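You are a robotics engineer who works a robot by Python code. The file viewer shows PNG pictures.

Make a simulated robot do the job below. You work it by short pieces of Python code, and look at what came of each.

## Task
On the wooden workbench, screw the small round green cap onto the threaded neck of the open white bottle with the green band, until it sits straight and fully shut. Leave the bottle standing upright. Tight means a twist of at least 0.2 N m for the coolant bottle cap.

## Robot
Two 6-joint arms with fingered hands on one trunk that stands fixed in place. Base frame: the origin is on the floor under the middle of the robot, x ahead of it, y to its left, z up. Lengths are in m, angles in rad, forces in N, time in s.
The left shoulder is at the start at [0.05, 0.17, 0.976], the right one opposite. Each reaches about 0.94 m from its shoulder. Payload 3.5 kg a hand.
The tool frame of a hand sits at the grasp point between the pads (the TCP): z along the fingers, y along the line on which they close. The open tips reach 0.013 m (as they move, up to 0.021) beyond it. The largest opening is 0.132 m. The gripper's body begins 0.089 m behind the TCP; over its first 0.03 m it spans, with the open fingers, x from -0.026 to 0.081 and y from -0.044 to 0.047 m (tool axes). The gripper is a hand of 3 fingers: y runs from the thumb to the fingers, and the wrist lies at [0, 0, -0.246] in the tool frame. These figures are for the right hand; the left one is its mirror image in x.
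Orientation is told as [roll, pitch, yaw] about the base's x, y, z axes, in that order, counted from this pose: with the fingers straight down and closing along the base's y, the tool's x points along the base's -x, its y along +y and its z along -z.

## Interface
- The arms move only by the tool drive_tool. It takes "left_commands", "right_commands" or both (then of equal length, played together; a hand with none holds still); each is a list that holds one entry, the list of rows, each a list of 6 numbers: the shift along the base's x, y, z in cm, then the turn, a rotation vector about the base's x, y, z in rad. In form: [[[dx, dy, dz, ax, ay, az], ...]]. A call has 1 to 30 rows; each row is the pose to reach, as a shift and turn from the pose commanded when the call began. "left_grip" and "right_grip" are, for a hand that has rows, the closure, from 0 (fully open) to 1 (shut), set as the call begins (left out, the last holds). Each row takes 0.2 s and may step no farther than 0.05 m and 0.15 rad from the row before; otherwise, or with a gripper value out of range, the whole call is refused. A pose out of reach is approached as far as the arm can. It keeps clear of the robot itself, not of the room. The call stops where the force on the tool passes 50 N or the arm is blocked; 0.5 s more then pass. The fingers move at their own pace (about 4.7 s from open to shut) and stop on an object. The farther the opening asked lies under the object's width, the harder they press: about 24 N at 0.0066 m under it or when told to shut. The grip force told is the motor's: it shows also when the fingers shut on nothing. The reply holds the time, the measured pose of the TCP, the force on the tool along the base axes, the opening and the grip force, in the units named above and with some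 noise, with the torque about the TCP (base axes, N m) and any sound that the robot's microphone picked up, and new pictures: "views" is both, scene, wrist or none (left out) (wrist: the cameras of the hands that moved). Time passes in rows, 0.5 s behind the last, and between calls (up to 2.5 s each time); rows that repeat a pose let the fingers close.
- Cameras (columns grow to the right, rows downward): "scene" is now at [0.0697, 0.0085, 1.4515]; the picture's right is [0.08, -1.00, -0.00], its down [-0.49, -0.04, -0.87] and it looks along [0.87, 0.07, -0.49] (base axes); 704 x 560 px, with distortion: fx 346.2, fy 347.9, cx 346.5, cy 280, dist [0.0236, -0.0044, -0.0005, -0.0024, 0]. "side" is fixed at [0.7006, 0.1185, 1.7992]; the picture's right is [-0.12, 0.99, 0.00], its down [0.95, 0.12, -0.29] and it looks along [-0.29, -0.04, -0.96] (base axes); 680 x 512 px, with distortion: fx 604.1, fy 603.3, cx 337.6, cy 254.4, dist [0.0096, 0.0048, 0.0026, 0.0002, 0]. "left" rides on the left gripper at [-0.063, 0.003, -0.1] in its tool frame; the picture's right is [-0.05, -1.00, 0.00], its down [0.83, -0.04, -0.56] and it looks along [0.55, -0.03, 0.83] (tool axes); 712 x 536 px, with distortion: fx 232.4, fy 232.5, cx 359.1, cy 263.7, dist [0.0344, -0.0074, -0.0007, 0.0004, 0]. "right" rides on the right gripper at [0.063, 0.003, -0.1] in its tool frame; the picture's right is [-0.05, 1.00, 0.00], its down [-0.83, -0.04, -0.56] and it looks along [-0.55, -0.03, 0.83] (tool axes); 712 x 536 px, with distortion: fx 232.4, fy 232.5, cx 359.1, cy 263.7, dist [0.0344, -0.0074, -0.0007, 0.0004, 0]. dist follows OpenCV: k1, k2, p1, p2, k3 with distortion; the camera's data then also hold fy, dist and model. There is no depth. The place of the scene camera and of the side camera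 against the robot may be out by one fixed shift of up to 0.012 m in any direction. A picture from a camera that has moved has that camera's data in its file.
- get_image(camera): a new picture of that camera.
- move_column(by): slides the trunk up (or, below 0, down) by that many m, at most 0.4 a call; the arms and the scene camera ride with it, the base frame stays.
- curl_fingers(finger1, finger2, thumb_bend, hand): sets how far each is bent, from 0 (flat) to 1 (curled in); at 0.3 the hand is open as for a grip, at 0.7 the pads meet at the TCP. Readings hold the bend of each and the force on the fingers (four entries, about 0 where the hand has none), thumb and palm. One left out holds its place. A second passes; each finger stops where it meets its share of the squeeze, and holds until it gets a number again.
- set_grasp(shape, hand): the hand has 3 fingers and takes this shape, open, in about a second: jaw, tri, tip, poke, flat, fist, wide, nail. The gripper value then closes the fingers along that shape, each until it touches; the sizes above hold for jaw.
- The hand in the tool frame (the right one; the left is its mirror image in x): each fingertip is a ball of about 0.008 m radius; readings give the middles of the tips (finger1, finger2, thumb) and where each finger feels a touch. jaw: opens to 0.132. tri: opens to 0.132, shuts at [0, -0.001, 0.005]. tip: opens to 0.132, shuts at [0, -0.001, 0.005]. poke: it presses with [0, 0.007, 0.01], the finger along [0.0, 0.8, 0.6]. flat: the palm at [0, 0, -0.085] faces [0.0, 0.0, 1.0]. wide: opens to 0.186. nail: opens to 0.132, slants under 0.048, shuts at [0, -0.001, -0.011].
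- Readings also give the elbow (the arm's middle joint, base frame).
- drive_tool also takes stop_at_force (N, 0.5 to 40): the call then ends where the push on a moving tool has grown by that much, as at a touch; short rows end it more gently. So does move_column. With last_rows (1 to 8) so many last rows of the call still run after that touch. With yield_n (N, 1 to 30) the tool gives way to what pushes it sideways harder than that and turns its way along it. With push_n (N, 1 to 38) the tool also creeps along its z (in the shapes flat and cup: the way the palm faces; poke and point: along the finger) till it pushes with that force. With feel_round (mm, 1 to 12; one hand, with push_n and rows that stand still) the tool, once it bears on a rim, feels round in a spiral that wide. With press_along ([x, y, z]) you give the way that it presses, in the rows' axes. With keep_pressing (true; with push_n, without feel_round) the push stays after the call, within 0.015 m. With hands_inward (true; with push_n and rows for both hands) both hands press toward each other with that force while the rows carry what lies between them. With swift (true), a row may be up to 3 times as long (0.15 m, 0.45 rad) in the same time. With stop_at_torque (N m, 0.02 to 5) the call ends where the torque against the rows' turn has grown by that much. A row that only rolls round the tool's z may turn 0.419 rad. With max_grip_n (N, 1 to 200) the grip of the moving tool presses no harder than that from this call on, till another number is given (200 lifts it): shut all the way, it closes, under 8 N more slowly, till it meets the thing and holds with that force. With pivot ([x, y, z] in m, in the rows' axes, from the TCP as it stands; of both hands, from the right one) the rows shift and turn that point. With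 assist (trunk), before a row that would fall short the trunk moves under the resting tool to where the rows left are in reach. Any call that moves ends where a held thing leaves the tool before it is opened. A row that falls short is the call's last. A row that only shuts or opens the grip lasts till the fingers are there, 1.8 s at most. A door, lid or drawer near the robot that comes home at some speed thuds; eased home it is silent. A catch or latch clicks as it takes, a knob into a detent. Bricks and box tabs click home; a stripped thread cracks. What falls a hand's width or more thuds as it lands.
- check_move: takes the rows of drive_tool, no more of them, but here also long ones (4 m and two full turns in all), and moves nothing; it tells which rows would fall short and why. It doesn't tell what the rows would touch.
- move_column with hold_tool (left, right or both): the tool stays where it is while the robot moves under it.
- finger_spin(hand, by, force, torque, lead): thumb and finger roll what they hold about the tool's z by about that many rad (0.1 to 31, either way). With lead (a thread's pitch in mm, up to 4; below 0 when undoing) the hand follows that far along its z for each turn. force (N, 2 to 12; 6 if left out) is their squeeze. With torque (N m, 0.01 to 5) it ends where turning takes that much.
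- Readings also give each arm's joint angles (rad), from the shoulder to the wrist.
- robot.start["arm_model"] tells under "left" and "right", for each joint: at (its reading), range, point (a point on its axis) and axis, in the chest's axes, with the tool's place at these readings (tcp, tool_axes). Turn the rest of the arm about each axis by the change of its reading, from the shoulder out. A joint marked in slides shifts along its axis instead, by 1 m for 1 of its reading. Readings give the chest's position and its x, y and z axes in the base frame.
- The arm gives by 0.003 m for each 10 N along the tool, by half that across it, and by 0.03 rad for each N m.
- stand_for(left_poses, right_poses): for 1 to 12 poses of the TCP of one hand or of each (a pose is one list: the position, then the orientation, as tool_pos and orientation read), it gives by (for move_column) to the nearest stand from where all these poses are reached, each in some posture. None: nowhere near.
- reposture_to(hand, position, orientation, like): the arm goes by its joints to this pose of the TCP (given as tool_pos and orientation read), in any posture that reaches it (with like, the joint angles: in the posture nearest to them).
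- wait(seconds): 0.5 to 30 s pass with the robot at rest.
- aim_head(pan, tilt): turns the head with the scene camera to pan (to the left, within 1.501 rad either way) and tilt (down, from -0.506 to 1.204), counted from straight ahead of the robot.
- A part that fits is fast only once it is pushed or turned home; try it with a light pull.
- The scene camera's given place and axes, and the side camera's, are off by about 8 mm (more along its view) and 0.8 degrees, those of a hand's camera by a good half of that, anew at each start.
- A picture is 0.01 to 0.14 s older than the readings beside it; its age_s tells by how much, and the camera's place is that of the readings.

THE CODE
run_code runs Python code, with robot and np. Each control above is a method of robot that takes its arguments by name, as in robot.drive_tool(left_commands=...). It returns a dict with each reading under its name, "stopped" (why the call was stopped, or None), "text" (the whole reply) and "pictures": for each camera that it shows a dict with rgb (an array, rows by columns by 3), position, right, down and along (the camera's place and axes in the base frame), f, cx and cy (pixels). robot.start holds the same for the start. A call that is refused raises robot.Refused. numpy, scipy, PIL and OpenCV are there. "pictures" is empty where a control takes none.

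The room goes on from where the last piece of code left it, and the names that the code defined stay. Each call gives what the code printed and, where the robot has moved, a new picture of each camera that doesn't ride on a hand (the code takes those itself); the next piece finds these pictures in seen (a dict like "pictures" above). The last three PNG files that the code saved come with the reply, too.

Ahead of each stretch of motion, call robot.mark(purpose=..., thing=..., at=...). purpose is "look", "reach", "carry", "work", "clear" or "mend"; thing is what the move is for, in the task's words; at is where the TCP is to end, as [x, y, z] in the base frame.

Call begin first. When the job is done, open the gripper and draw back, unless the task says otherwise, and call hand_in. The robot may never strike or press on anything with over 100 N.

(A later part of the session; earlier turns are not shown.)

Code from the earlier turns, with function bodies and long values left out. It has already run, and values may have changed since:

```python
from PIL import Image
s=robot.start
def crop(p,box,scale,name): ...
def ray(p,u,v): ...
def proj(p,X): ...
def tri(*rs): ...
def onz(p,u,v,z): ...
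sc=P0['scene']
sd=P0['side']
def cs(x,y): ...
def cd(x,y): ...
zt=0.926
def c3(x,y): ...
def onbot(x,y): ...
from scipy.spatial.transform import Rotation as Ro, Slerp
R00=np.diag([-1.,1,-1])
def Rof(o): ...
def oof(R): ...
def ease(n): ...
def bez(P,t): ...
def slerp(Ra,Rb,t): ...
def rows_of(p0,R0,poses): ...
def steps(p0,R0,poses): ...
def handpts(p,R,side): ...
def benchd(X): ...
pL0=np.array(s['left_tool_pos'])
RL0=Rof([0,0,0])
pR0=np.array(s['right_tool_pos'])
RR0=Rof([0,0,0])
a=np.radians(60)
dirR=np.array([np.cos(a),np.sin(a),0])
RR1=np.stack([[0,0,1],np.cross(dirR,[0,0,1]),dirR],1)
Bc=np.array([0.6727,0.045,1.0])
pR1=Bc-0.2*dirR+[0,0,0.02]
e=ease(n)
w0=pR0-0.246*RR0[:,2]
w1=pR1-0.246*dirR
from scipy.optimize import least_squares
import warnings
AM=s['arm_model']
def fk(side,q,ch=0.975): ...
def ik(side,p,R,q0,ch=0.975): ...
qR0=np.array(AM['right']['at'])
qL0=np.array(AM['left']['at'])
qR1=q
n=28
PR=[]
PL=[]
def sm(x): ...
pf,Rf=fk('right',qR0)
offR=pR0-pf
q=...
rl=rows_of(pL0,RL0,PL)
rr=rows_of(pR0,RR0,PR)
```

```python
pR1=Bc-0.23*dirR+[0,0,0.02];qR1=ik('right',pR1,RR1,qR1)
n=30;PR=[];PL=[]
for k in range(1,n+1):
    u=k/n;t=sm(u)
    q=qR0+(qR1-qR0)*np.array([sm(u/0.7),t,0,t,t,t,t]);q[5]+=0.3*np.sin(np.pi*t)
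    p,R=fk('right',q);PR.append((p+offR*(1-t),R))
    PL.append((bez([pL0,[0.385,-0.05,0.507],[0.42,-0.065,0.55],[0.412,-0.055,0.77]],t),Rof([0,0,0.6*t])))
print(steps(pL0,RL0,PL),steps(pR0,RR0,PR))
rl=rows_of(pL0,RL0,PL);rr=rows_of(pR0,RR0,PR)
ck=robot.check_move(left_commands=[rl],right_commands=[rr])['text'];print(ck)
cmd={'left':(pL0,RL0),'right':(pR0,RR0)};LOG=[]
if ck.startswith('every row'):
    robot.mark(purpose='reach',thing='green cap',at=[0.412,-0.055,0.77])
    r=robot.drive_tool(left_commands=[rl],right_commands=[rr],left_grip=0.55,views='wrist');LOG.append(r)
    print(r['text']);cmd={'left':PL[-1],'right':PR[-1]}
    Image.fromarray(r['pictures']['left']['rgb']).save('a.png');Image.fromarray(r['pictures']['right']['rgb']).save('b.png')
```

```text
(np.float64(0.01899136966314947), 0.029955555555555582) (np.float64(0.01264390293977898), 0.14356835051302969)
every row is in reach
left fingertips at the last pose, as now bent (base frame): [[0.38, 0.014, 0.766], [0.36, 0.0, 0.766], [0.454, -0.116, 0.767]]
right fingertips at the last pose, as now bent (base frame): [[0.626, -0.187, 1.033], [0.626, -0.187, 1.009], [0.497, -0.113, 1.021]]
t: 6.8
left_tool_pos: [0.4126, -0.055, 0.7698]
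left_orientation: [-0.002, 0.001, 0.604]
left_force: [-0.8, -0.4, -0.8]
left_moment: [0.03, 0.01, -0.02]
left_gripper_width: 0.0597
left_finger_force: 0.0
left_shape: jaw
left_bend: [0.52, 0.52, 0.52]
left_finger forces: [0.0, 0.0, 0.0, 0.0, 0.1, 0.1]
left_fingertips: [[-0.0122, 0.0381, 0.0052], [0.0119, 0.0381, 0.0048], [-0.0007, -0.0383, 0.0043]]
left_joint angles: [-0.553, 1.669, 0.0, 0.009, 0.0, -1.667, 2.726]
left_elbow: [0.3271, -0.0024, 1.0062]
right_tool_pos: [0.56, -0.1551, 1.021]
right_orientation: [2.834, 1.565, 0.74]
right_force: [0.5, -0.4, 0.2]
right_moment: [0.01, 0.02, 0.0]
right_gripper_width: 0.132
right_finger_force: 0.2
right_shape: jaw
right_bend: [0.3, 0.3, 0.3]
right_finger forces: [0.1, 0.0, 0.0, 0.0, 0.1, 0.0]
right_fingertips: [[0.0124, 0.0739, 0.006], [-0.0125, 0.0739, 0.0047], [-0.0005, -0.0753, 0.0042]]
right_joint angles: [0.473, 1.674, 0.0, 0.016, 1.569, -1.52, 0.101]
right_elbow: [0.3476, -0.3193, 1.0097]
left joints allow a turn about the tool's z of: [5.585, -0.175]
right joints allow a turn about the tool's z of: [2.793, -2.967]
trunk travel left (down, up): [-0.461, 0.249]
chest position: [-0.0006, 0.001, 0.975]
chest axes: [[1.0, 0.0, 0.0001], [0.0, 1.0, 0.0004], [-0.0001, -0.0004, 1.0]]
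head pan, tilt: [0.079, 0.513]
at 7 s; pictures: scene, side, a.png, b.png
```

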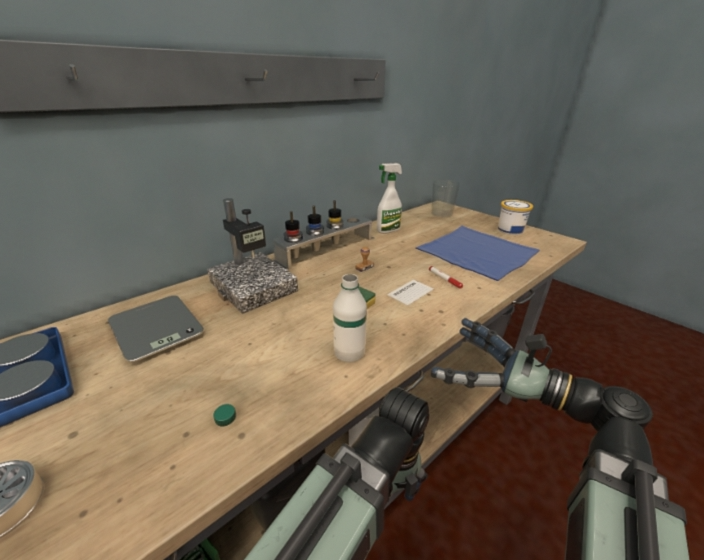

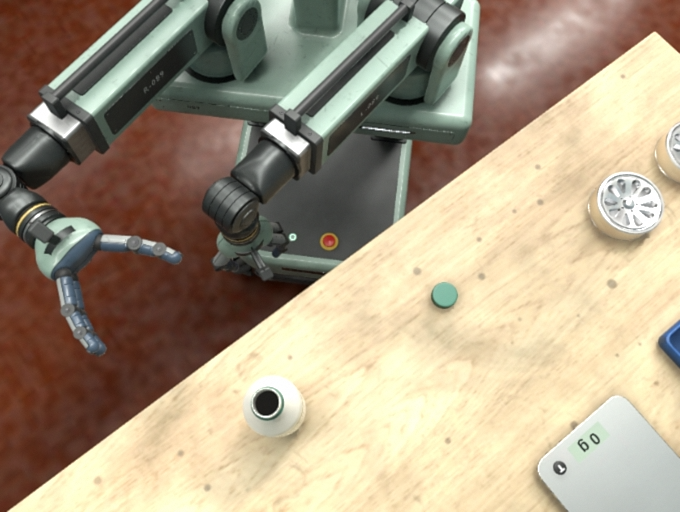

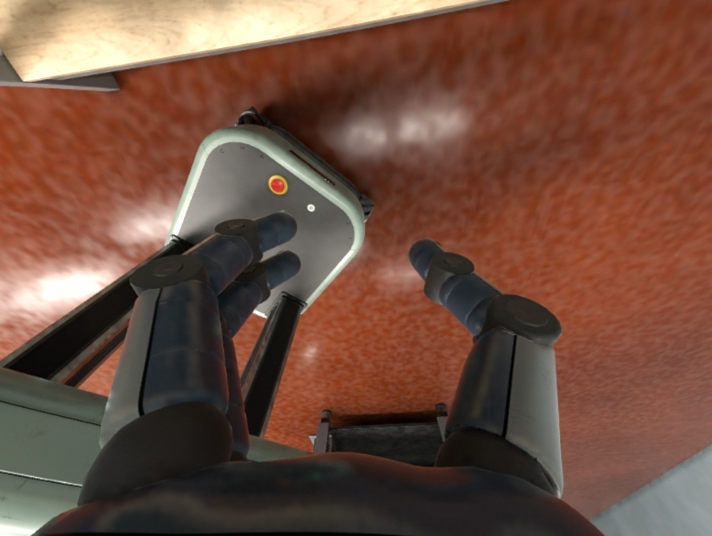

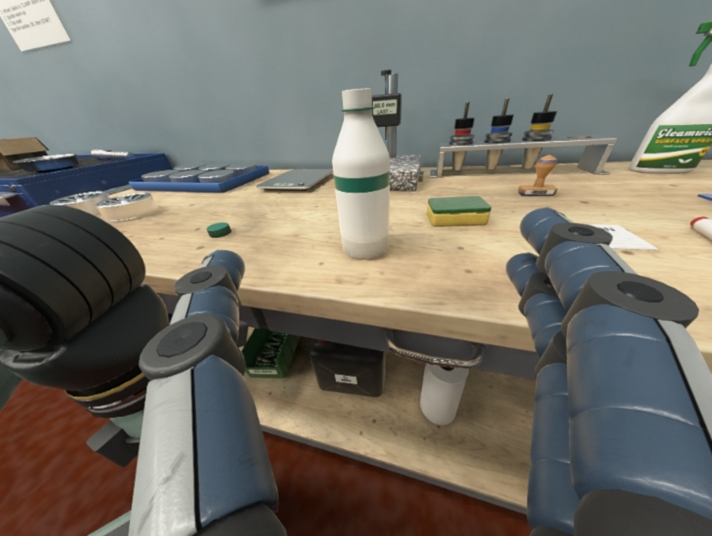

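```python
S1=dict(seen)
robot.mark(purpose='reach',thing='green cap',at=[0.412,-0.055,1.0])
r=robot.move_column(by=0.23,hold_tool='right');LOG.append(r);print(r['text'])
I2={c:robot.get_image(camera=c)['pictures'][c] for c in('left','right')}
Image.fromarray(I2['left']['rgb']).save('a.png');crop(I2['right'],(190,70,420,280),4,'b.png')
```

```text
t: 10.9
left_tool_pos: [0.4108, -0.0549, 1.0001]
left_orientation: [-0.002, 0.001, 0.604]
left_force: [0.8, 0.1, 0.3]
left_moment: [-0.01, 0.03, 0.03]
left_gripper_width: 0.0597
left_finger_force: 0.0
left_shape: jaw
left_bend: [0.52, 0.52, 0.52]
left_finger forces: [0.0, 0.0, 0.0, 0.1, 0.0, 0.1]
left_fingertips: [[-0.0122, 0.0381, 0.0052], [0.0119, 0.0381, 0.0048], [-0.0007, -0.0383, 0.0043]]
left_joint angles: [-0.553, 1.667, 0.0, 0.007, 0.0, -1.665, 2.726]
left_elbow: [0.3264, -0.0014, 1.2391]
right_tool_pos: [0.5593, -0.1553, 1.0201]
right_orientation: [2.78, 1.564, 0.687]
right_force: [0.4, 0.2, 0.5]
right_moment: [0.02, 0.05, -0.02]
right_gripper_width: 0.132
right_finger_force: 0.0
right_shape: jaw
right_bend: [0.3, 0.3, 0.3]
right_finger forces: [0.0, 0.0, 0.1, 0.0, 0.1, 0.1]
right_fingertips: [[0.0124, 0.0739, 0.006], [-0.0125, 0.0739, 0.0047], [-0.0005, -0.0753, 0.0042]]
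right_joint angles: [0.473, 1.164, 0.0, 0.052, 1.595, -1.525, -0.408]
right_elbow: [0.3557, -0.3254, 1.0566]
trunk travel left (down, up): [-0.691, 0.019]
chest position: [-0.0001, -0.0002, 1.2054]
chest axes: [[1.0, 0.0, 0.0001], [0.0, 1.0, 0.0004], [-0.0001, -0.0004, 1.0]]
head pan, tilt: [0.079, 0.513]
at 11 s; pictures: scene, side, a.png, b.png
```

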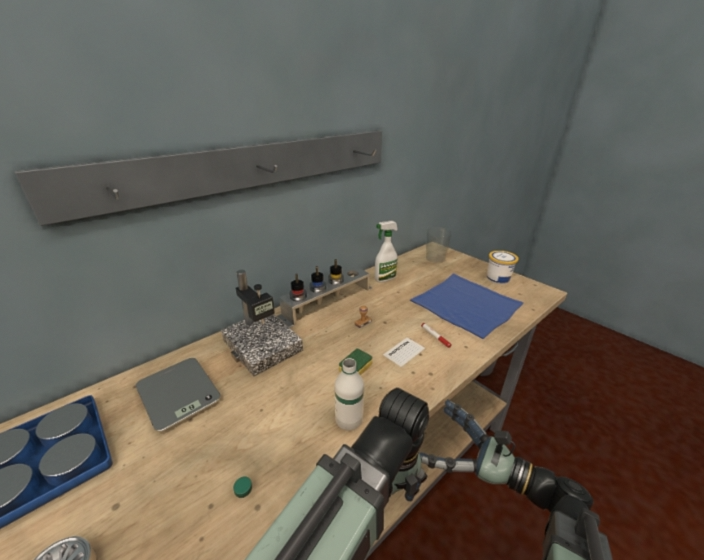

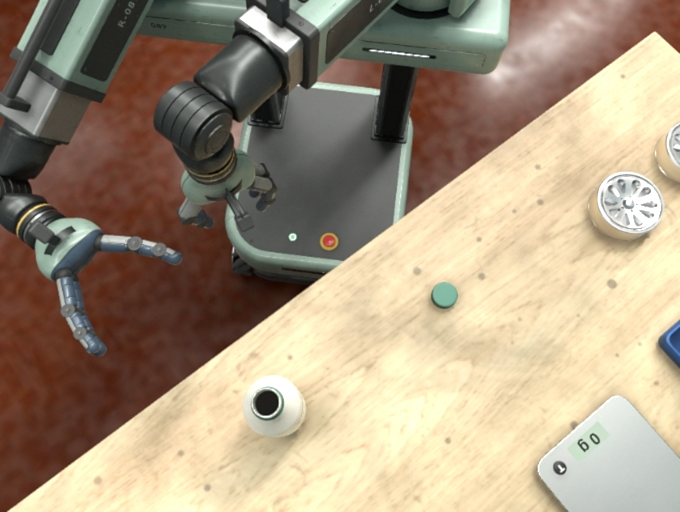

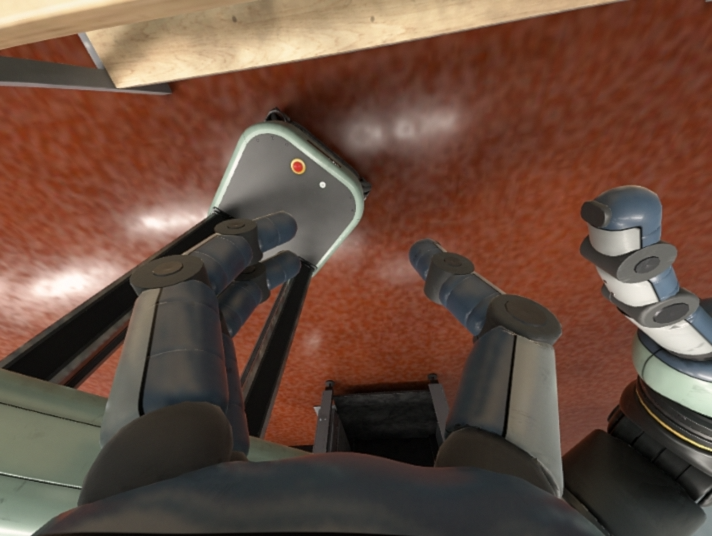

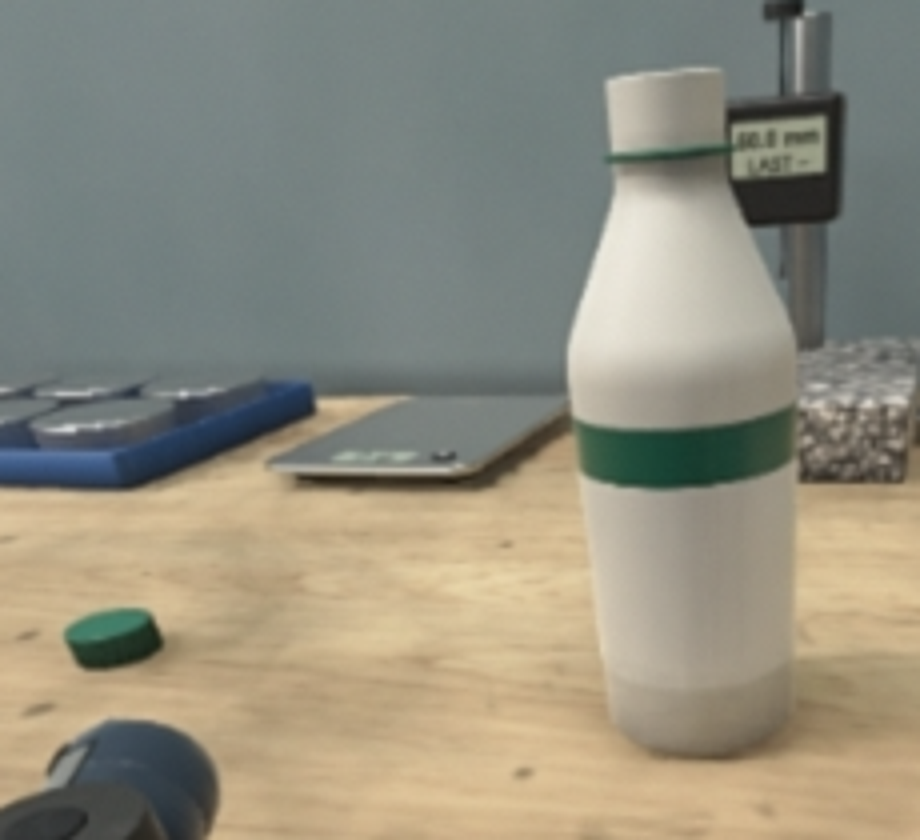

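```python
S2=dict(seen)
def cr(x,y):return (190+(x+.5)/4-.5,70+(y+.5)/4-.5)
print('mouth',tri(ray(sc,*cs(641,111)),ray(sd,*cd(185,651)),ray(I2['right'],*cr(665,74))))
print('cap',tri(ray(sc,*cs(139,651)),ray(sd,*cd(899,217)),ray(I2['right'],*cr(109,625))))
def go(L=None,R=None,check=True,**kw):
    a={}
    if L is not None:a['left_commands']=[rows_of(*cmd['left'],L)]
    if R is not None:a['right_commands']=[rows_of(*cmd['right'],R)]
    if check:
        ck=robot.check_move(**a)['text']
        if not ck.startswith('every row'): print('NOT MOVED',ck);return None
    r=robot.drive_tool(**a,**kw);LOG.append(r)
    if L is not None:cmd['left']=L[-1]
    if R is not None:cmd['right']=R[-1]
    return r
def line(side,p,R,n):
    p0,R0=cmd[side];return [(p0+(np.array(p)-p0)*t,slerp(R0,R,t)) for t in ease(n)]
cmd['left']=(cmd['left'][0]+[0,0,0.23],cmd['left'][1])
RL1=Rof([0,0,1.1]);n=16
p0,R0=cmd['left']
PL=[(bez([p0,[0.48,0.08,1.01],[0.482,0.2536,0.99]],t),slerp(R0,RL1,t)) for t in ease(n)]
PR=line('right',Bc-0.08*dirR,RR1,n)
robot.mark(purpose='reach',thing='green cap and white bottle',at=[0.482,0.2536,0.99])
r=go(PL,PR,views='wrist');print(r['text']);I3=r['pictures']
Image.fromarray(I3['left']['rgb']).save('a.png');Image.fromarray(I3['right']['rgb']).save('b.png')
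```

```text
mouth (array([0.6753, 0.0424, 1.108 ]), [0.009301071404285427, 0.007923015896961452, 0.006792600274993823])
cap (array([0.4803, 0.2557, 0.9204]), [0.014262546079731687, 0.005609097262573331, 0.010750249217819845])
t: 14.6
left_tool_pos: [0.4832, 0.2536, 0.9907]
left_orientation: [0.001, 0.001, 1.099]
left_force: [-0.7, 0.0, 0.6]
left_moment: [0.01, 0.0, -0.01]
left_gripper_width: 0.0597
left_finger_force: 0.0
left_shape: jaw
left_bend: [0.52, 0.52, 0.52]
left_finger forces: [0.0, 0.1, 0.1, 0.1, 0.0, 0.0]
left_fingertips: [[-0.0122, 0.0381, 0.0052], [0.0119, 0.0381, 0.0048], [-0.0007, -0.0383, 0.0043]]
left_joint angles: [0.192, 1.639, 0.0, 0.023, 0.002, -1.642, 2.477]
left_elbow: [0.3859, 0.2322, 1.2287]
right_tool_pos: [0.6338, -0.0234, 1.0008]
right_orientation: [2.709, 1.566, 0.612]
right_force: [-0.8, 0.9, -0.6]
right_moment: [-0.01, 0.02, 0.02]
right_gripper_width: 0.132
right_finger_force: 0.0
right_shape: jaw
right_bend: [0.3, 0.3, 0.3]
right_finger forces: [0.0, 0.0, 0.0, 0.0, 0.0, 0.0]
right_fingertips: [[0.0124, 0.0739, 0.006], [-0.0125, 0.0739, 0.0047], [-0.0005, -0.0753, 0.0042]]
right_joint angles: [0.145, 1.154, 0.0, 0.089, 1.735, -1.227, -0.449]
right_elbow: [0.4181, -0.2246, 1.0412]
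left joints allow a turn about the tool's z of: [5.411, -0.524]
right joints allow a turn about the tool's z of: [3.316, -2.443]
trunk travel left (down, up): [-0.691, 0.019]
chest position: [-0.0006, 0.0006, 1.2045]
chest axes: [[1.0, 0.0, 0.0], [0.0, 1.0, -0.0001], [0.0, 0.0001, 1.0]]
head pan, tilt: [0.079, 0.513]
at 15 s; pictures: scene, side, a.png, b.png
```

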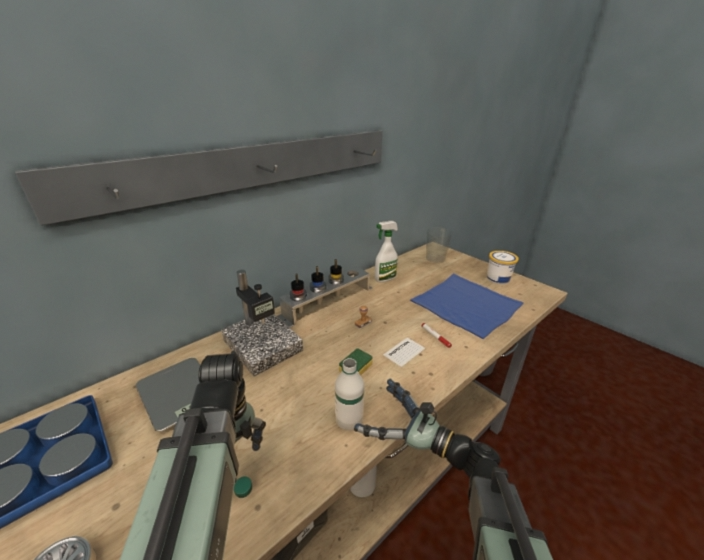

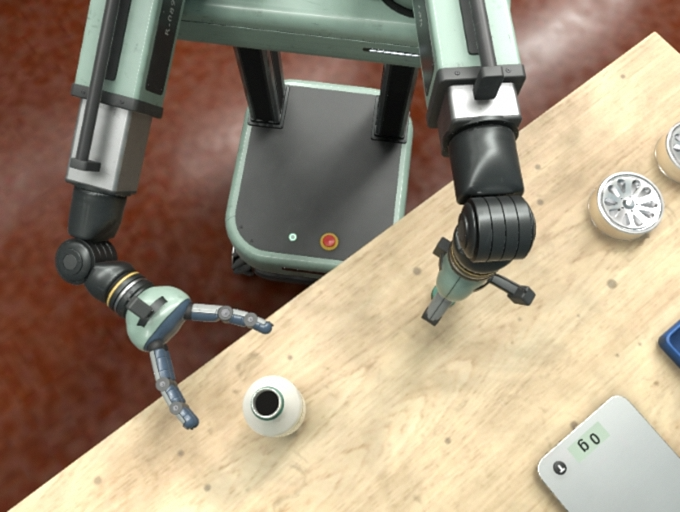

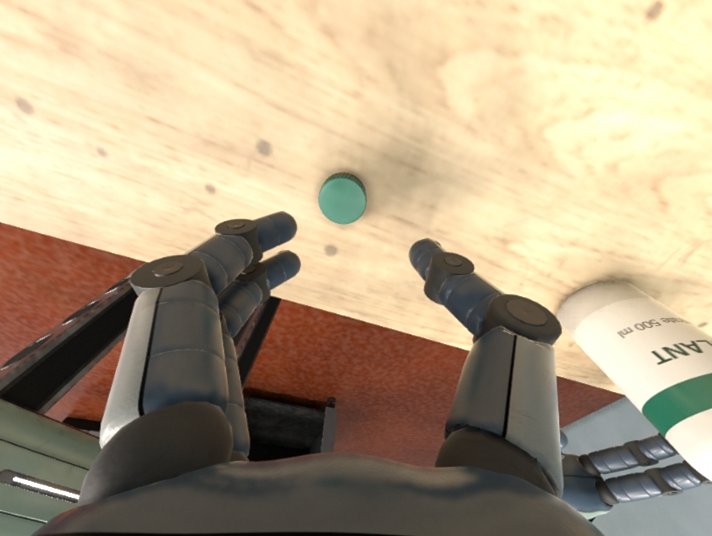

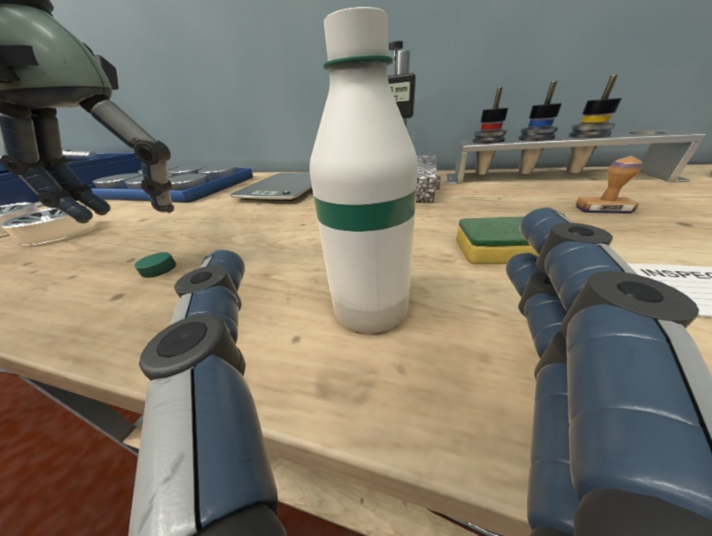

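```python
from PIL import ImageDraw
S3=dict(seen);r3=LOG[-1]
def pose(r,side): return np.array(r[side+'_tool_pos']),Rof(r[side+'_orientation'])
def tips(r,side):
    p,R=pose(r,side);return p+np.array(r[side+'_fingertips'])@R.T
def view(p,box,scale,name=None,pts=(),grid=10,gamma=1):
    a=np.asarray(p['rgb']).astype(float)
    im=Image.fromarray((255*(a/255)**gamma).astype(np.uint8)).crop(box);im=im.resize((im.width*scale,im.height*scale),Image.BICUBIC);d=ImageDraw.Draw(im)
    T=lambda u,v:((u-box[0]+.5)*scale-.5,(v-box[1]+.5)*scale-.5)
    if grid:
        for u in range(-(-box[0]//grid)*grid,box[2],grid):
            x,_=T(u,0);d.line([x,0,x,6],fill='red');d.text((x-8,8),str(u),fill='red')
        for v in range(-(-box[1]//grid)*grid,box[3],grid):
            _,y=T(0,v);d.line([0,y,6,y],fill='red');d.text((8,y-5),str(v),fill='red')
    for q in pts:
        x,y=T(q[0],q[1]);rr=q[2]*scale if len(q)>2 else 1
        d.ellipse([x-rr,y-rr,x+rr,y+rr],outline='red')
    if name: im.save(name)
    return im
def tipc(p,X): return [(*proj(p,x)[0],0.008*p['f']/((x-p['position'])@p['along'])) for x in X]
def stack(ims,name,horiz=False):
    W=sum(i.width for i in ims) if horiz else max(i.width for i in ims);H=max(i.height for i in ims) if horiz else sum(i.height for i in ims)
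    o=Image.new('RGB',(W,H));k=0
    for i in ims:
        o.paste(i,(k,0) if horiz else (0,k));k+=i.width if horiz else i.height
    o.save(name)
tl,tr=tips(r3,'left'),tips(r3,'right')
view(I3['left'],(230,150,470,310),5,'a.png',tipc(I3['left'],tl))
stack([view(I3['right'],(160,220,280,330),5,None,tipc(I3['right'],tr)),view(I3['right'],(480,190,620,310),5,None,tipc(I3['right'],tr))],'b.png',True)
stack([view(I3['right'],(50,170,190,310),5,None,tipc(I3['right'],tl)),view(S3['side'],(160,300,290,440),5,None,tipc(S3['side'],tr))],'c.png',True)
print(np.array(tipc(I3['left'],tl)),np.array(tipc(I3['right'],tr)),np.array(tipc(I3['right'],tl)),np.array(tipc(S3['side'],tr)))
for c in('left','right'):
    p,R=pose(r3,c);print(R.T@(I3[c]['position']-p),R.T@I3[c]['right'],R.T@I3[c]['along'])
```

```text
[[285.2171 228.9129  16.274 ]
 [290.6233 269.5476  14.6036]
 [434.6628 256.6116  15.2327]] [[508.3343 221.876   16.0905]
 [495.5803 265.3848  14.4957]
 [218.7819 259.5199  14.7788]] [[ 99.188  200.8791   6.5825]
 [ 79.5249 207.6216   7.0935]
 [159.6673 199.5727   6.7957]] [[199.8022 420.0389   6.3734]
 [203.2813 420.0303   6.1776]
 [274.8818 326.8496   5.9987]]
[-0.0635  0.0045 -0.0992] [-0.0514 -0.9986  0.0004] [ 0.556  -0.0283  0.8307]
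[ 0.0633  0.0035 -0.1016] [-0.0536  0.9985  0.0015] [-0.554  -0.0309  0.8319]
at 15 s; pictures: a.png, b.png, c.png
```

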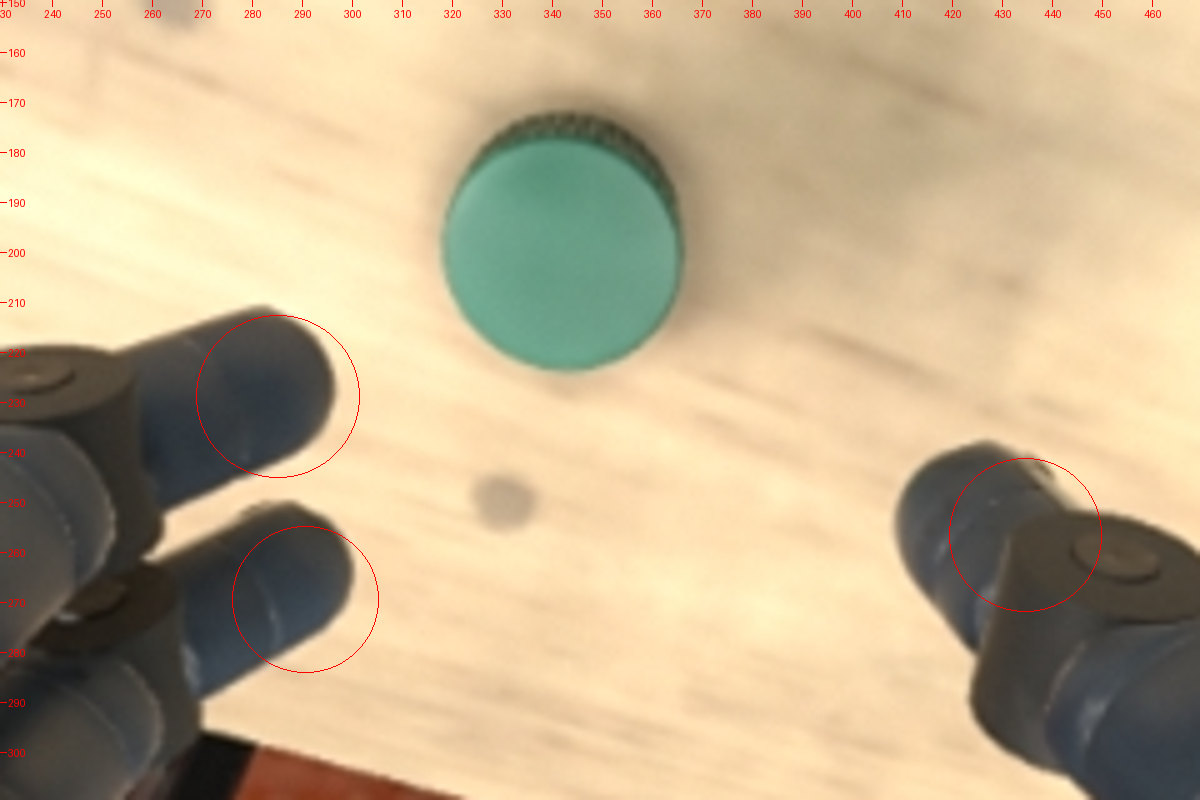

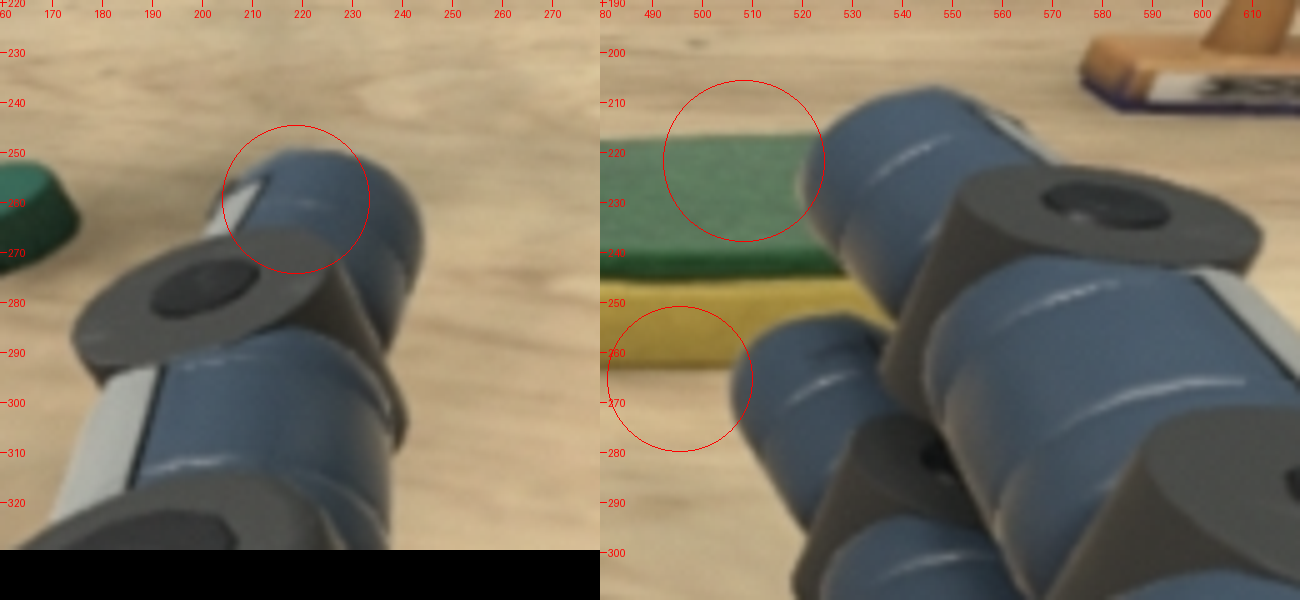

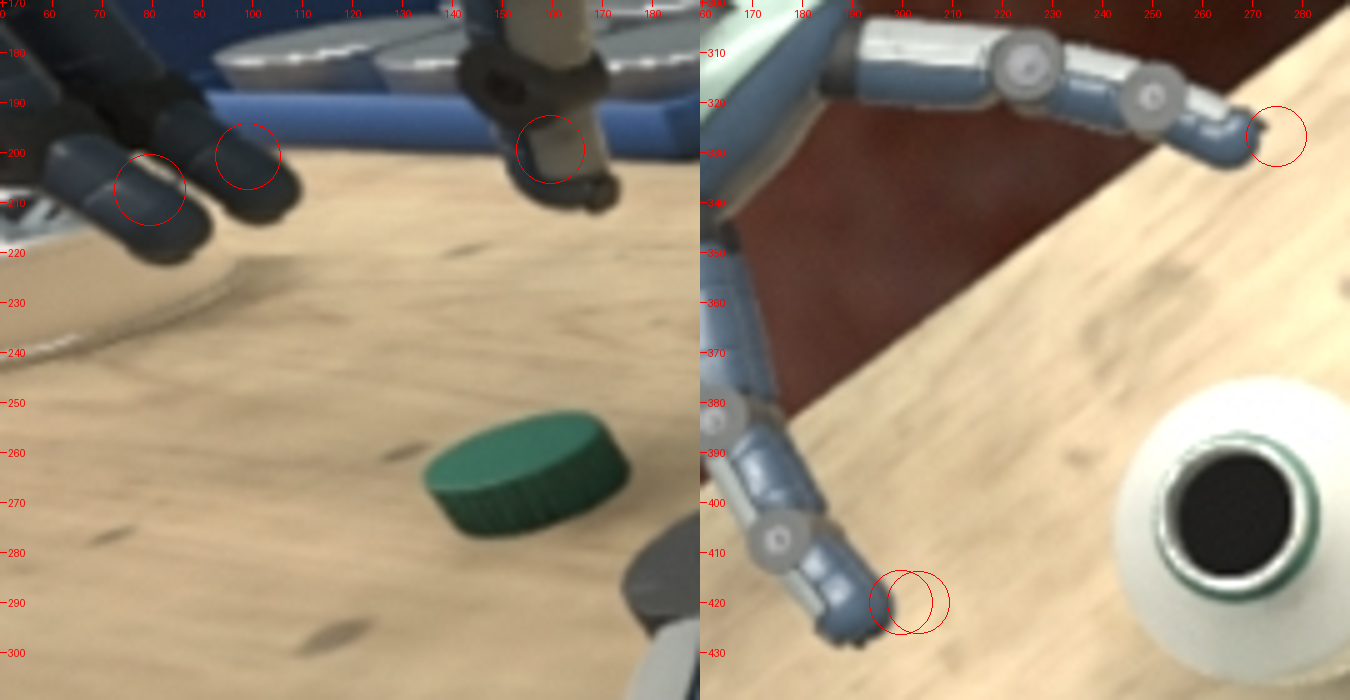

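```python
from scipy import ndimage as ndi
IM={'sc0':('scene',sc),'sc3':('scene',S3['scene']),'sd0':('side',sd),'sd2':('side',S2['side']),'sd3':('side',S3['side']),'r2':('right',I2['right']),'r3':('right',I3['right']),'l2':('left',I2['left']),'l3':('left',I3['left']),'sc1':('scene',S1['scene'])}
def blob(p,u,v,rad):
    g=np.asarray(p['rgb']).astype(float)[...,:2].mean(2);bg=ndi.median_filter(g[max(0,int(v)-30):int(v)+31,max(0,int(u)-30):int(u)+31],int(4*rad+1))
    v0,u0=max(0,int(v)-30),max(0,int(u)-30);d=bg-g[v0:v0+bg.shape[0],u0:u0+bg.shape[1]]
    Y,X=np.mgrid[v0:v0+bg.shape[0],u0:u0+bg.shape[1]]
    for _ in range(4):
        m=(X-u)**2+(Y-v)**2<rad**2;w=np.clip(d-0.45*d[m].max(),0,None)*m;u,v=(w*X).sum()/w.sum(),(w*Y).sum()/w.sum()
    return u,v
OBS=[]
def ob(im,name,uv,sg=0.6,rad=None):
    if rad: uv=blob(IM[im][1],*uv,rad)
    OBS.append((im,name,np.array(uv,float),sg))
for nm,uv in dict(A=(417,271),B=(289.6,357),C=(447,440),D=(481,276),E=(454,244),H=(540,202),G=(512,220)).items(): ob('sd0',nm,uv,.4,5)
for nm,uv in dict(A=cs(206,743),B=cs(625,506),C=cs(239,376),D=c3(108,404),E=c3(69,501)).items(): ob('sc0',nm,uv,.4,4)
for nm,uv in dict(A=(330.5,250),C=(654,10),D=(264,148),E=(210,189),H=(25,106),G=(102,152)).items(): ob('l3',nm,uv,.6,11)
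for nm,uv in dict(A=(117,296.5),D=(130.5,260),E=(72,276.5)).items(): ob('r3',nm,uv,.6,8)
for nm,uv in dict(A=cr(38,709),B=cr(523,773),C=cr(505,544),D=cr(28,636)).items(): ob('r2',nm,uv,.6,4)
ob('sc0','cap',cs(139,651));ob('sd0','cap',cd(899,217));ob('r2','cap',cr(109,625));ob('r3','cap',(152.5,259.5));ob('l3','cap',(341.8,201.3))
ob('sc0','mouth',cs(641,111));ob('sd0','mouth',cd(185,651));ob('r2','mouth',cr(665,76));ob('r3','mouth',(356,17),1.5)
for X,uv in zip(tl,[(280,227.5),(285.5,264.5),(424,253.5)]): ob('l3',X,uv,1.2)
for X,uv in zip(tr,[(540,225),(524,268),(226,266)]): ob('r3',X,uv,1.5)
for X,uv in zip(tl,[(100.5,207),(82,214.5),(160.5,204)]): ob('r3',X,uv,1.5)
ob('sd3',tr[0],(190.5,421),1.2);ob('sd3',tr[2],(265.5,327),1.0)
CAMS=['scene','side','left','right']
def corr(p,x):
    A=np.stack([p['right'],p['down'],p['along']],1);A2=A@Ro.from_rotvec(x[3:]).as_matrix()
    q=dict(p);q['position']=np.array(p['position'])+A@x[:3];q['right'],q['down'],q['along']=A2.T;return q
def BA(verbose=True):
    names=sorted({o[1] for o in OBS if isinstance(o[1],str)})
    X0=[tri(*[ray(IM[o[0]][1],*o[2]) for o in OBS if isinstance(o[1],str) and o[1]==n])[0] for n in names]
    def f(x):
        C={c:x[6*i:6*i+6] for i,c in enumerate(CAMS)};X=dict(zip(names,x[25:].reshape(-1,3)));res=[]
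        cm={k:corr(p,C[c]) for k,(c,p) in IM.items()}
        for im,n,uv,sg in OBS: res+=list((proj(cm[im],X[n] if isinstance(n,str) else n)[0]-uv)/sg)
        for c in CAMS:
            k=1 if c in('scene','side') else .6
            res+=list(C[c]/(k*np.array([.008,.008,.012,.012,.012,.012])))
        for n in names:
            if len(n)==1: res.append((X[n][2]-x[24])/.0002)
        return np.array(res)
    R=least_squares(f,np.r_[np.zeros(24),.926,np.ravel(X0)],loss='soft_l1',x_scale=.01)
    C={c:R.x[6*i:6*i+6] for i,c in enumerate(CAMS)};X=dict(zip(names,R.x[25:].reshape(-1,3)))
    if verbose:
        for c in CAMS:print(c,C[c])
        print('table',R.x[24],X)
        for i,o in enumerate(OBS):
            e=R.fun[2*i:2*i+2]*o[3]
            if np.linalg.norm(e)>1.2:print(o[0],o[1],e)
    return C,X,R.x[24]
CAL,PT,zt=BA()
```

```text
scene [ 0.0015  0.0078 -0.0068 -0.013   0.0033 -0.0022]
side [ 0.0069 -0.      0.0082 -0.0001  0.0047 -0.0024]
left [ 0.0049  0.002  -0.0052  0.0013 -0.0048 -0.0041]
right [-0.0082 -0.0025  0.0083  0.004  -0.0039  0.0165]
table 0.9014964298027981 {'A': array([0.4405, 0.2193, 0.9015]), 'B': array([0.5936, 0.0463, 0.9015]), 'C': array([0.6805, 0.283 , 0.9015]), 'D': array([0.4361, 0.3172, 0.9014]), 'E': array([0.3774, 0.3098, 0.9015]), 'G': array([0.3252, 0.3635, 0.9015]), 'H': array([0.3028, 0.4026, 0.9015]), 'cap': array([0.4746, 0.2615, 0.9163]), 'mouth': array([0.6693, 0.0448, 1.0996])}
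sd0 E [23.2075 -5.4629]
sd0 G [-0.7003 -2.5358]
l3 G [ 0.1841 -2.3996]
r3 D [-10.4791  -8.2701]
l3 [0.4438 0.2603 0.986 ] [0.3024 1.2571]
r3 [ 0.7007 -0.0554  1.0134] [-0.548  -3.1727]
r3 [0.5708 0.0181 1.0002] [0.6051 1.4079]
r3 [0.4438 0.2603 0.986 ] [-2.2463 -0.4255]
sd3 [ 0.7007 -0.0554  1.0134] [-1.2369  0.7114]
at 15 s; pictures: none, as the robot has not moved
```

```python
OBS=[o for o in OBS if not(isinstance(o[1],str) and ((o[0],o[1]) in[('sd0','E'),('r3','D')] or o[1]=='G'))]
ob('sd0','E',(477,238.5),.4,4)
CAL,PT,zt=BA(False)
for nm in 'ABC':
    ob('sc3',nm,proj(corr(IM['sc3'][1],CAL['scene']),PT[nm])[0],.5,3) if nm!='B' else None
CAL,PT,zt=BA()
def cam(k): return corr(IM[k][1],CAL[IM[k][0]])
def circ(c,r,z,n=36):
    t=np.linspace(0,2*np.pi,n,endpoint=False);return np.c_[c[0]+r*np.cos(t),c[1]+r*np.sin(t),np.full(n,z)]
capm=np.r_[circ(PT['cap'],.019,PT['cap'][2]),circ(PT['cap'],.019,zt)]
M=PT['mouth'];botm=np.r_[circ(M,.016,M[2]),circ(M,.036,zt+.005),circ(M,.036,1.0),circ(M,.036,.96)]
stack([view(cam('l3'),(305,160,380,235),8,None,proj(cam('l3'),capm)),view(cam('r3'),(115,225,190,300),8,None,proj(cam('r3'),capm))],'a.png',True)
view(cam('r3'),(280,0,450,345),3,'b.png',proj(cam('r3'),botm),grid=20)
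stack([view(cam('l3'),(540,260,712,500),3,None,proj(cam('l3'),botm),grid=20),view(cam('sd0'),(235,365,315,445),8,None,proj(cam('sd0'),botm))],'c.png',True)
```

```text
scene [ 0.0027  0.0083 -0.0069 -0.0123  0.0019 -0.0015]
side [ 0.0063 -0.0016  0.0093 -0.0023  0.0056 -0.0019]
left [ 0.0049  0.002  -0.0053  0.0012 -0.004  -0.0047]
right [-0.0083 -0.0025  0.0083  0.0041 -0.0034  0.0157]
table 0.9014635493212827 {'A': array([0.4407, 0.2193, 0.9014]), 'B': array([0.5938, 0.0464, 0.9015]), 'C': array([0.6807, 0.2831, 0.9015]), 'D': array([0.436 , 0.3172, 0.9015]), 'E': array([0.3773, 0.31  , 0.9015]), 'H': array([0.3029, 0.4025, 0.9015]), 'cap': array([0.4747, 0.2615, 0.9161]), 'mouth': array([0.6691, 0.0447, 1.0997])}
l3 [0.4438 0.2603 0.986 ] [0.3331 1.1554]
r3 [ 0.7007 -0.0554  1.0134] [-0.5691 -2.9264]
r3 [ 0.7001 -0.0564  0.9885] [-0.7908  0.9031]
r3 [0.5708 0.0181 1.0002] [0.6046 1.3744]
r3 [0.4438 0.2603 0.986 ] [-2.4165 -0.6282]
sd3 [ 0.7007 -0.0554  1.0134] [-1.3198  0.8948]
at 15 s; pictures: a.png, b.png, c.png
```

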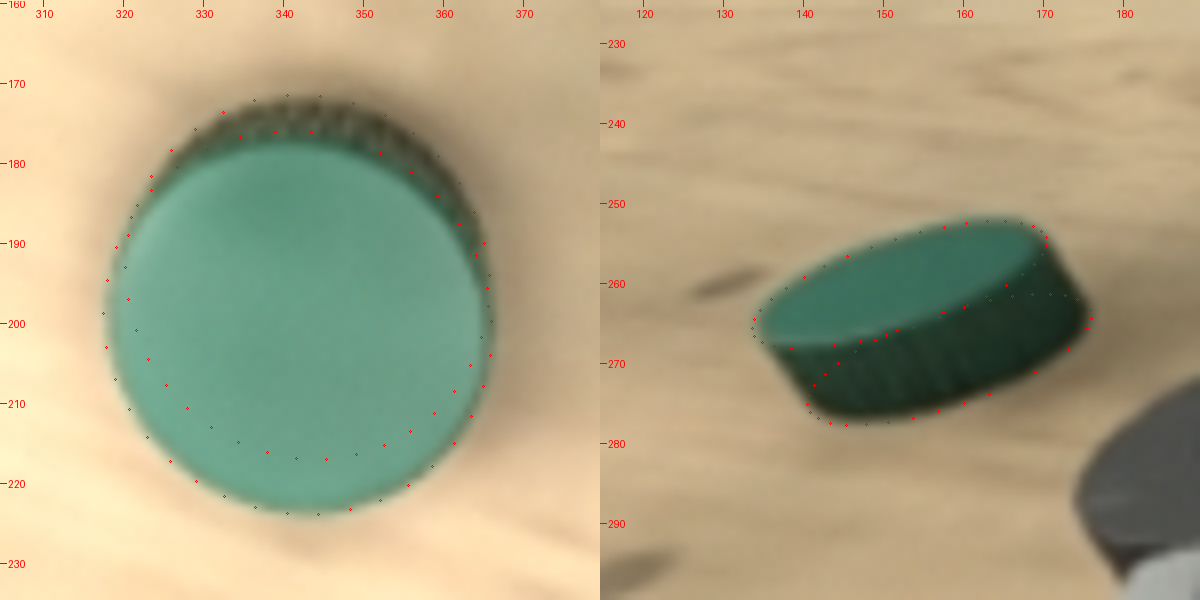

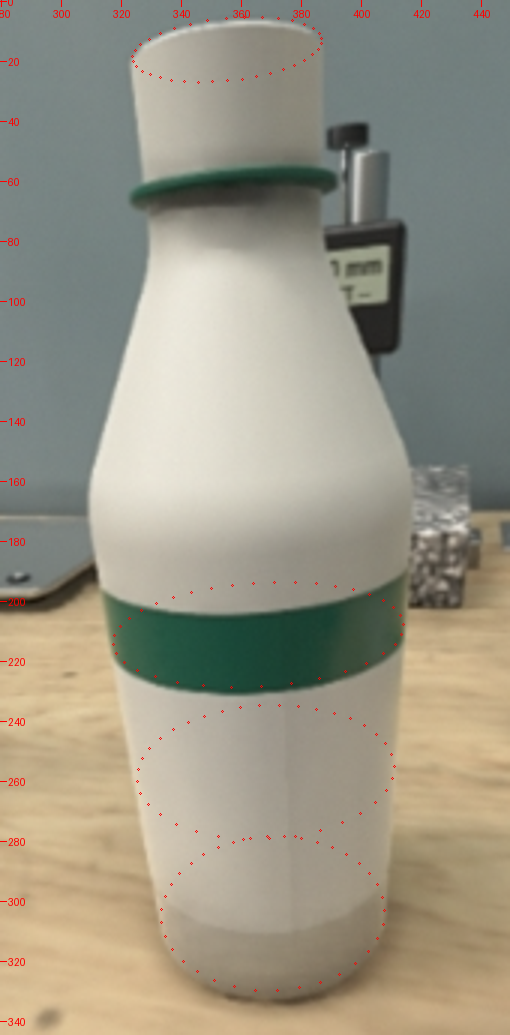

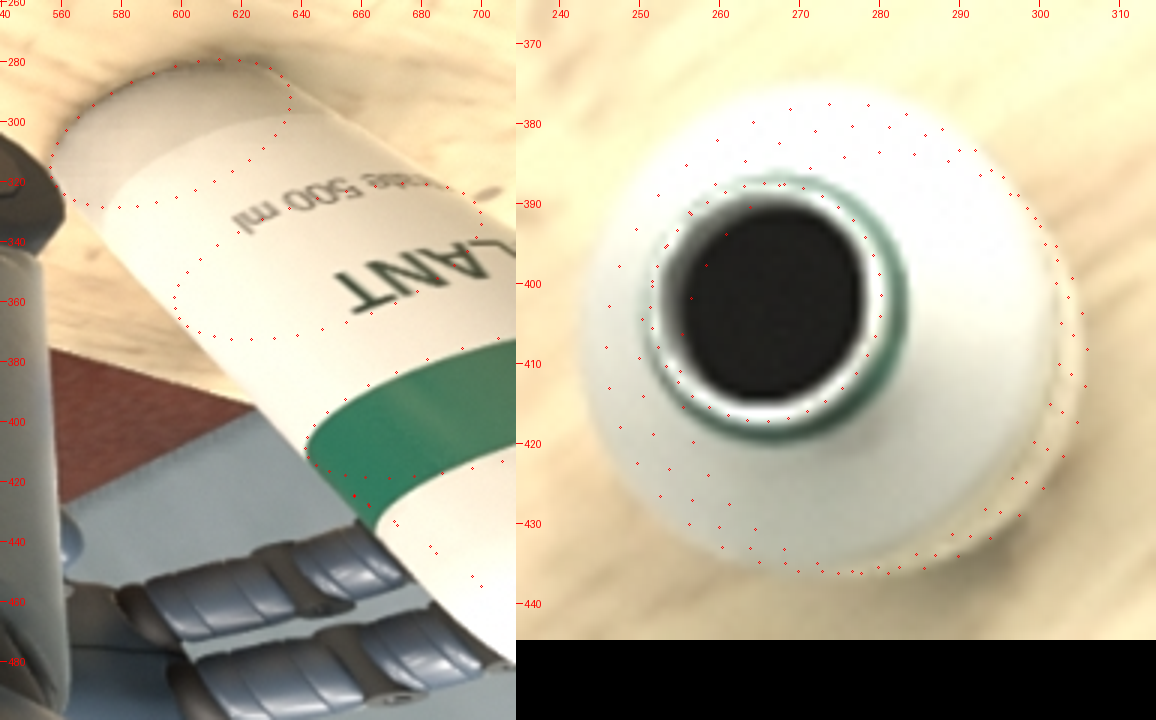

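```python
cmd['right']=(cmd['right'][0]+[0.0013,0.0004,0.0007],cmd['right'][1]);cmd['left']=(cmd['left'][0]+[0.0006,0,0.0003],cmd['left'][1])
n=18
p0,R0=cmd['left'];cg=np.array([0.4747,0.2615,0.9160])-RL1[:,1]*0.0008
PL=[(bez([p0,cg+[0,0,0.05],cg],t),RL1) for t in np.arange(1,n+1)/n]
Bg=np.array([0.669,0.0447,1.0])-0.002*dirR+0.0006*RR1[:,1]
p0,R0=cmd['right'];PR=[(p0+(Bg-p0)*t,RR1) for t in np.arange(1,n+1)/n]
robot.mark(purpose='reach',thing='green cap and white bottle',at=[float(x) for x in cg])
r=go(PL,PR,right_grip=0.22,stop_at_force=4,views='wrist');print(r['stopped'],r['text']);I4=r['pictures'];r4=r
IM['l4']=('left',I4['left']);IM['r4']=('right',I4['right'])
view(cam('l4'),(230,170,470,330),5,'a.png',list(proj(cam('l4'),capm))+tipc(cam('l4'),tips(r,'left')))
view(cam('r4'),(0,0,712,536),2,'b.png',list(proj(cam('r4'),botm[36:]))+tipc(cam('r4'),tips(r,'right')),grid=50)
```

```text
None t: 18.9
left_tool_pos: [0.4759, 0.2619, 0.9161]
left_orientation: [0.001, 0.001, 1.099]
left_force: [0.1, 0.1, -0.7]
left_moment: [-0.03, 0.01, -0.01]
left_gripper_width: 0.0597
left_finger_force: 0.0
left_shape: jaw
left_bend: [0.52, 0.52, 0.52]
left_finger forces: [0.1, 0.1, 0.0, 0.0, 0.0, 0.0]
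left_fingertips: [[-0.0122, 0.0381, 0.0052], [0.0119, 0.0381, 0.0048], [-0.0007, -0.0383, 0.0043]]
left_joint angles: [0.213, 1.473, 0.0, 0.019, 0.0, -1.475, 2.457]
left_elbow: [0.3812, 0.2403, 1.1728]
right_tool_pos: [0.6697, 0.043, 0.9983]
right_orientation: [2.696, 1.567, 0.603]
right_force: [0.0, -0.3, -0.3]
right_moment: [0.0, -0.01, 0.01]
right_gripper_width: 0.1011
right_finger_force: 0.1
right_shape: jaw
right_bend: [0.39, 0.39, 0.39]
right_finger forces: [0.1, 0.0, 0.0, 0.1, 0.1, 0.0]
right_fingertips: [[0.0117, 0.0592, 0.0049], [-0.0124, 0.0593, 0.0051], [0.0001, -0.0619, 0.0041]]
right_joint angles: [0.002, 1.175, 0.0, 0.119, 1.794, -1.093, -0.454]
right_elbow: [0.4541, -0.1694, 1.0358]
left joints allow a turn about the tool's z of: [5.411, -0.524]
right joints allow a turn about the tool's z of: [3.316, -2.443]
trunk travel left (down, up): [-0.691, 0.019]
chest position: [-0.0005, 0.0007, 1.2045]
chest axes: [[1.0, 0.0, -0.0001], [0.0, 1.0, -0.0001], [0.0001, 0.0001, 1.0]]
head pan, tilt: [0.079, 0.513]
at 19 s; pictures: scene, side, a.png, b.png
```

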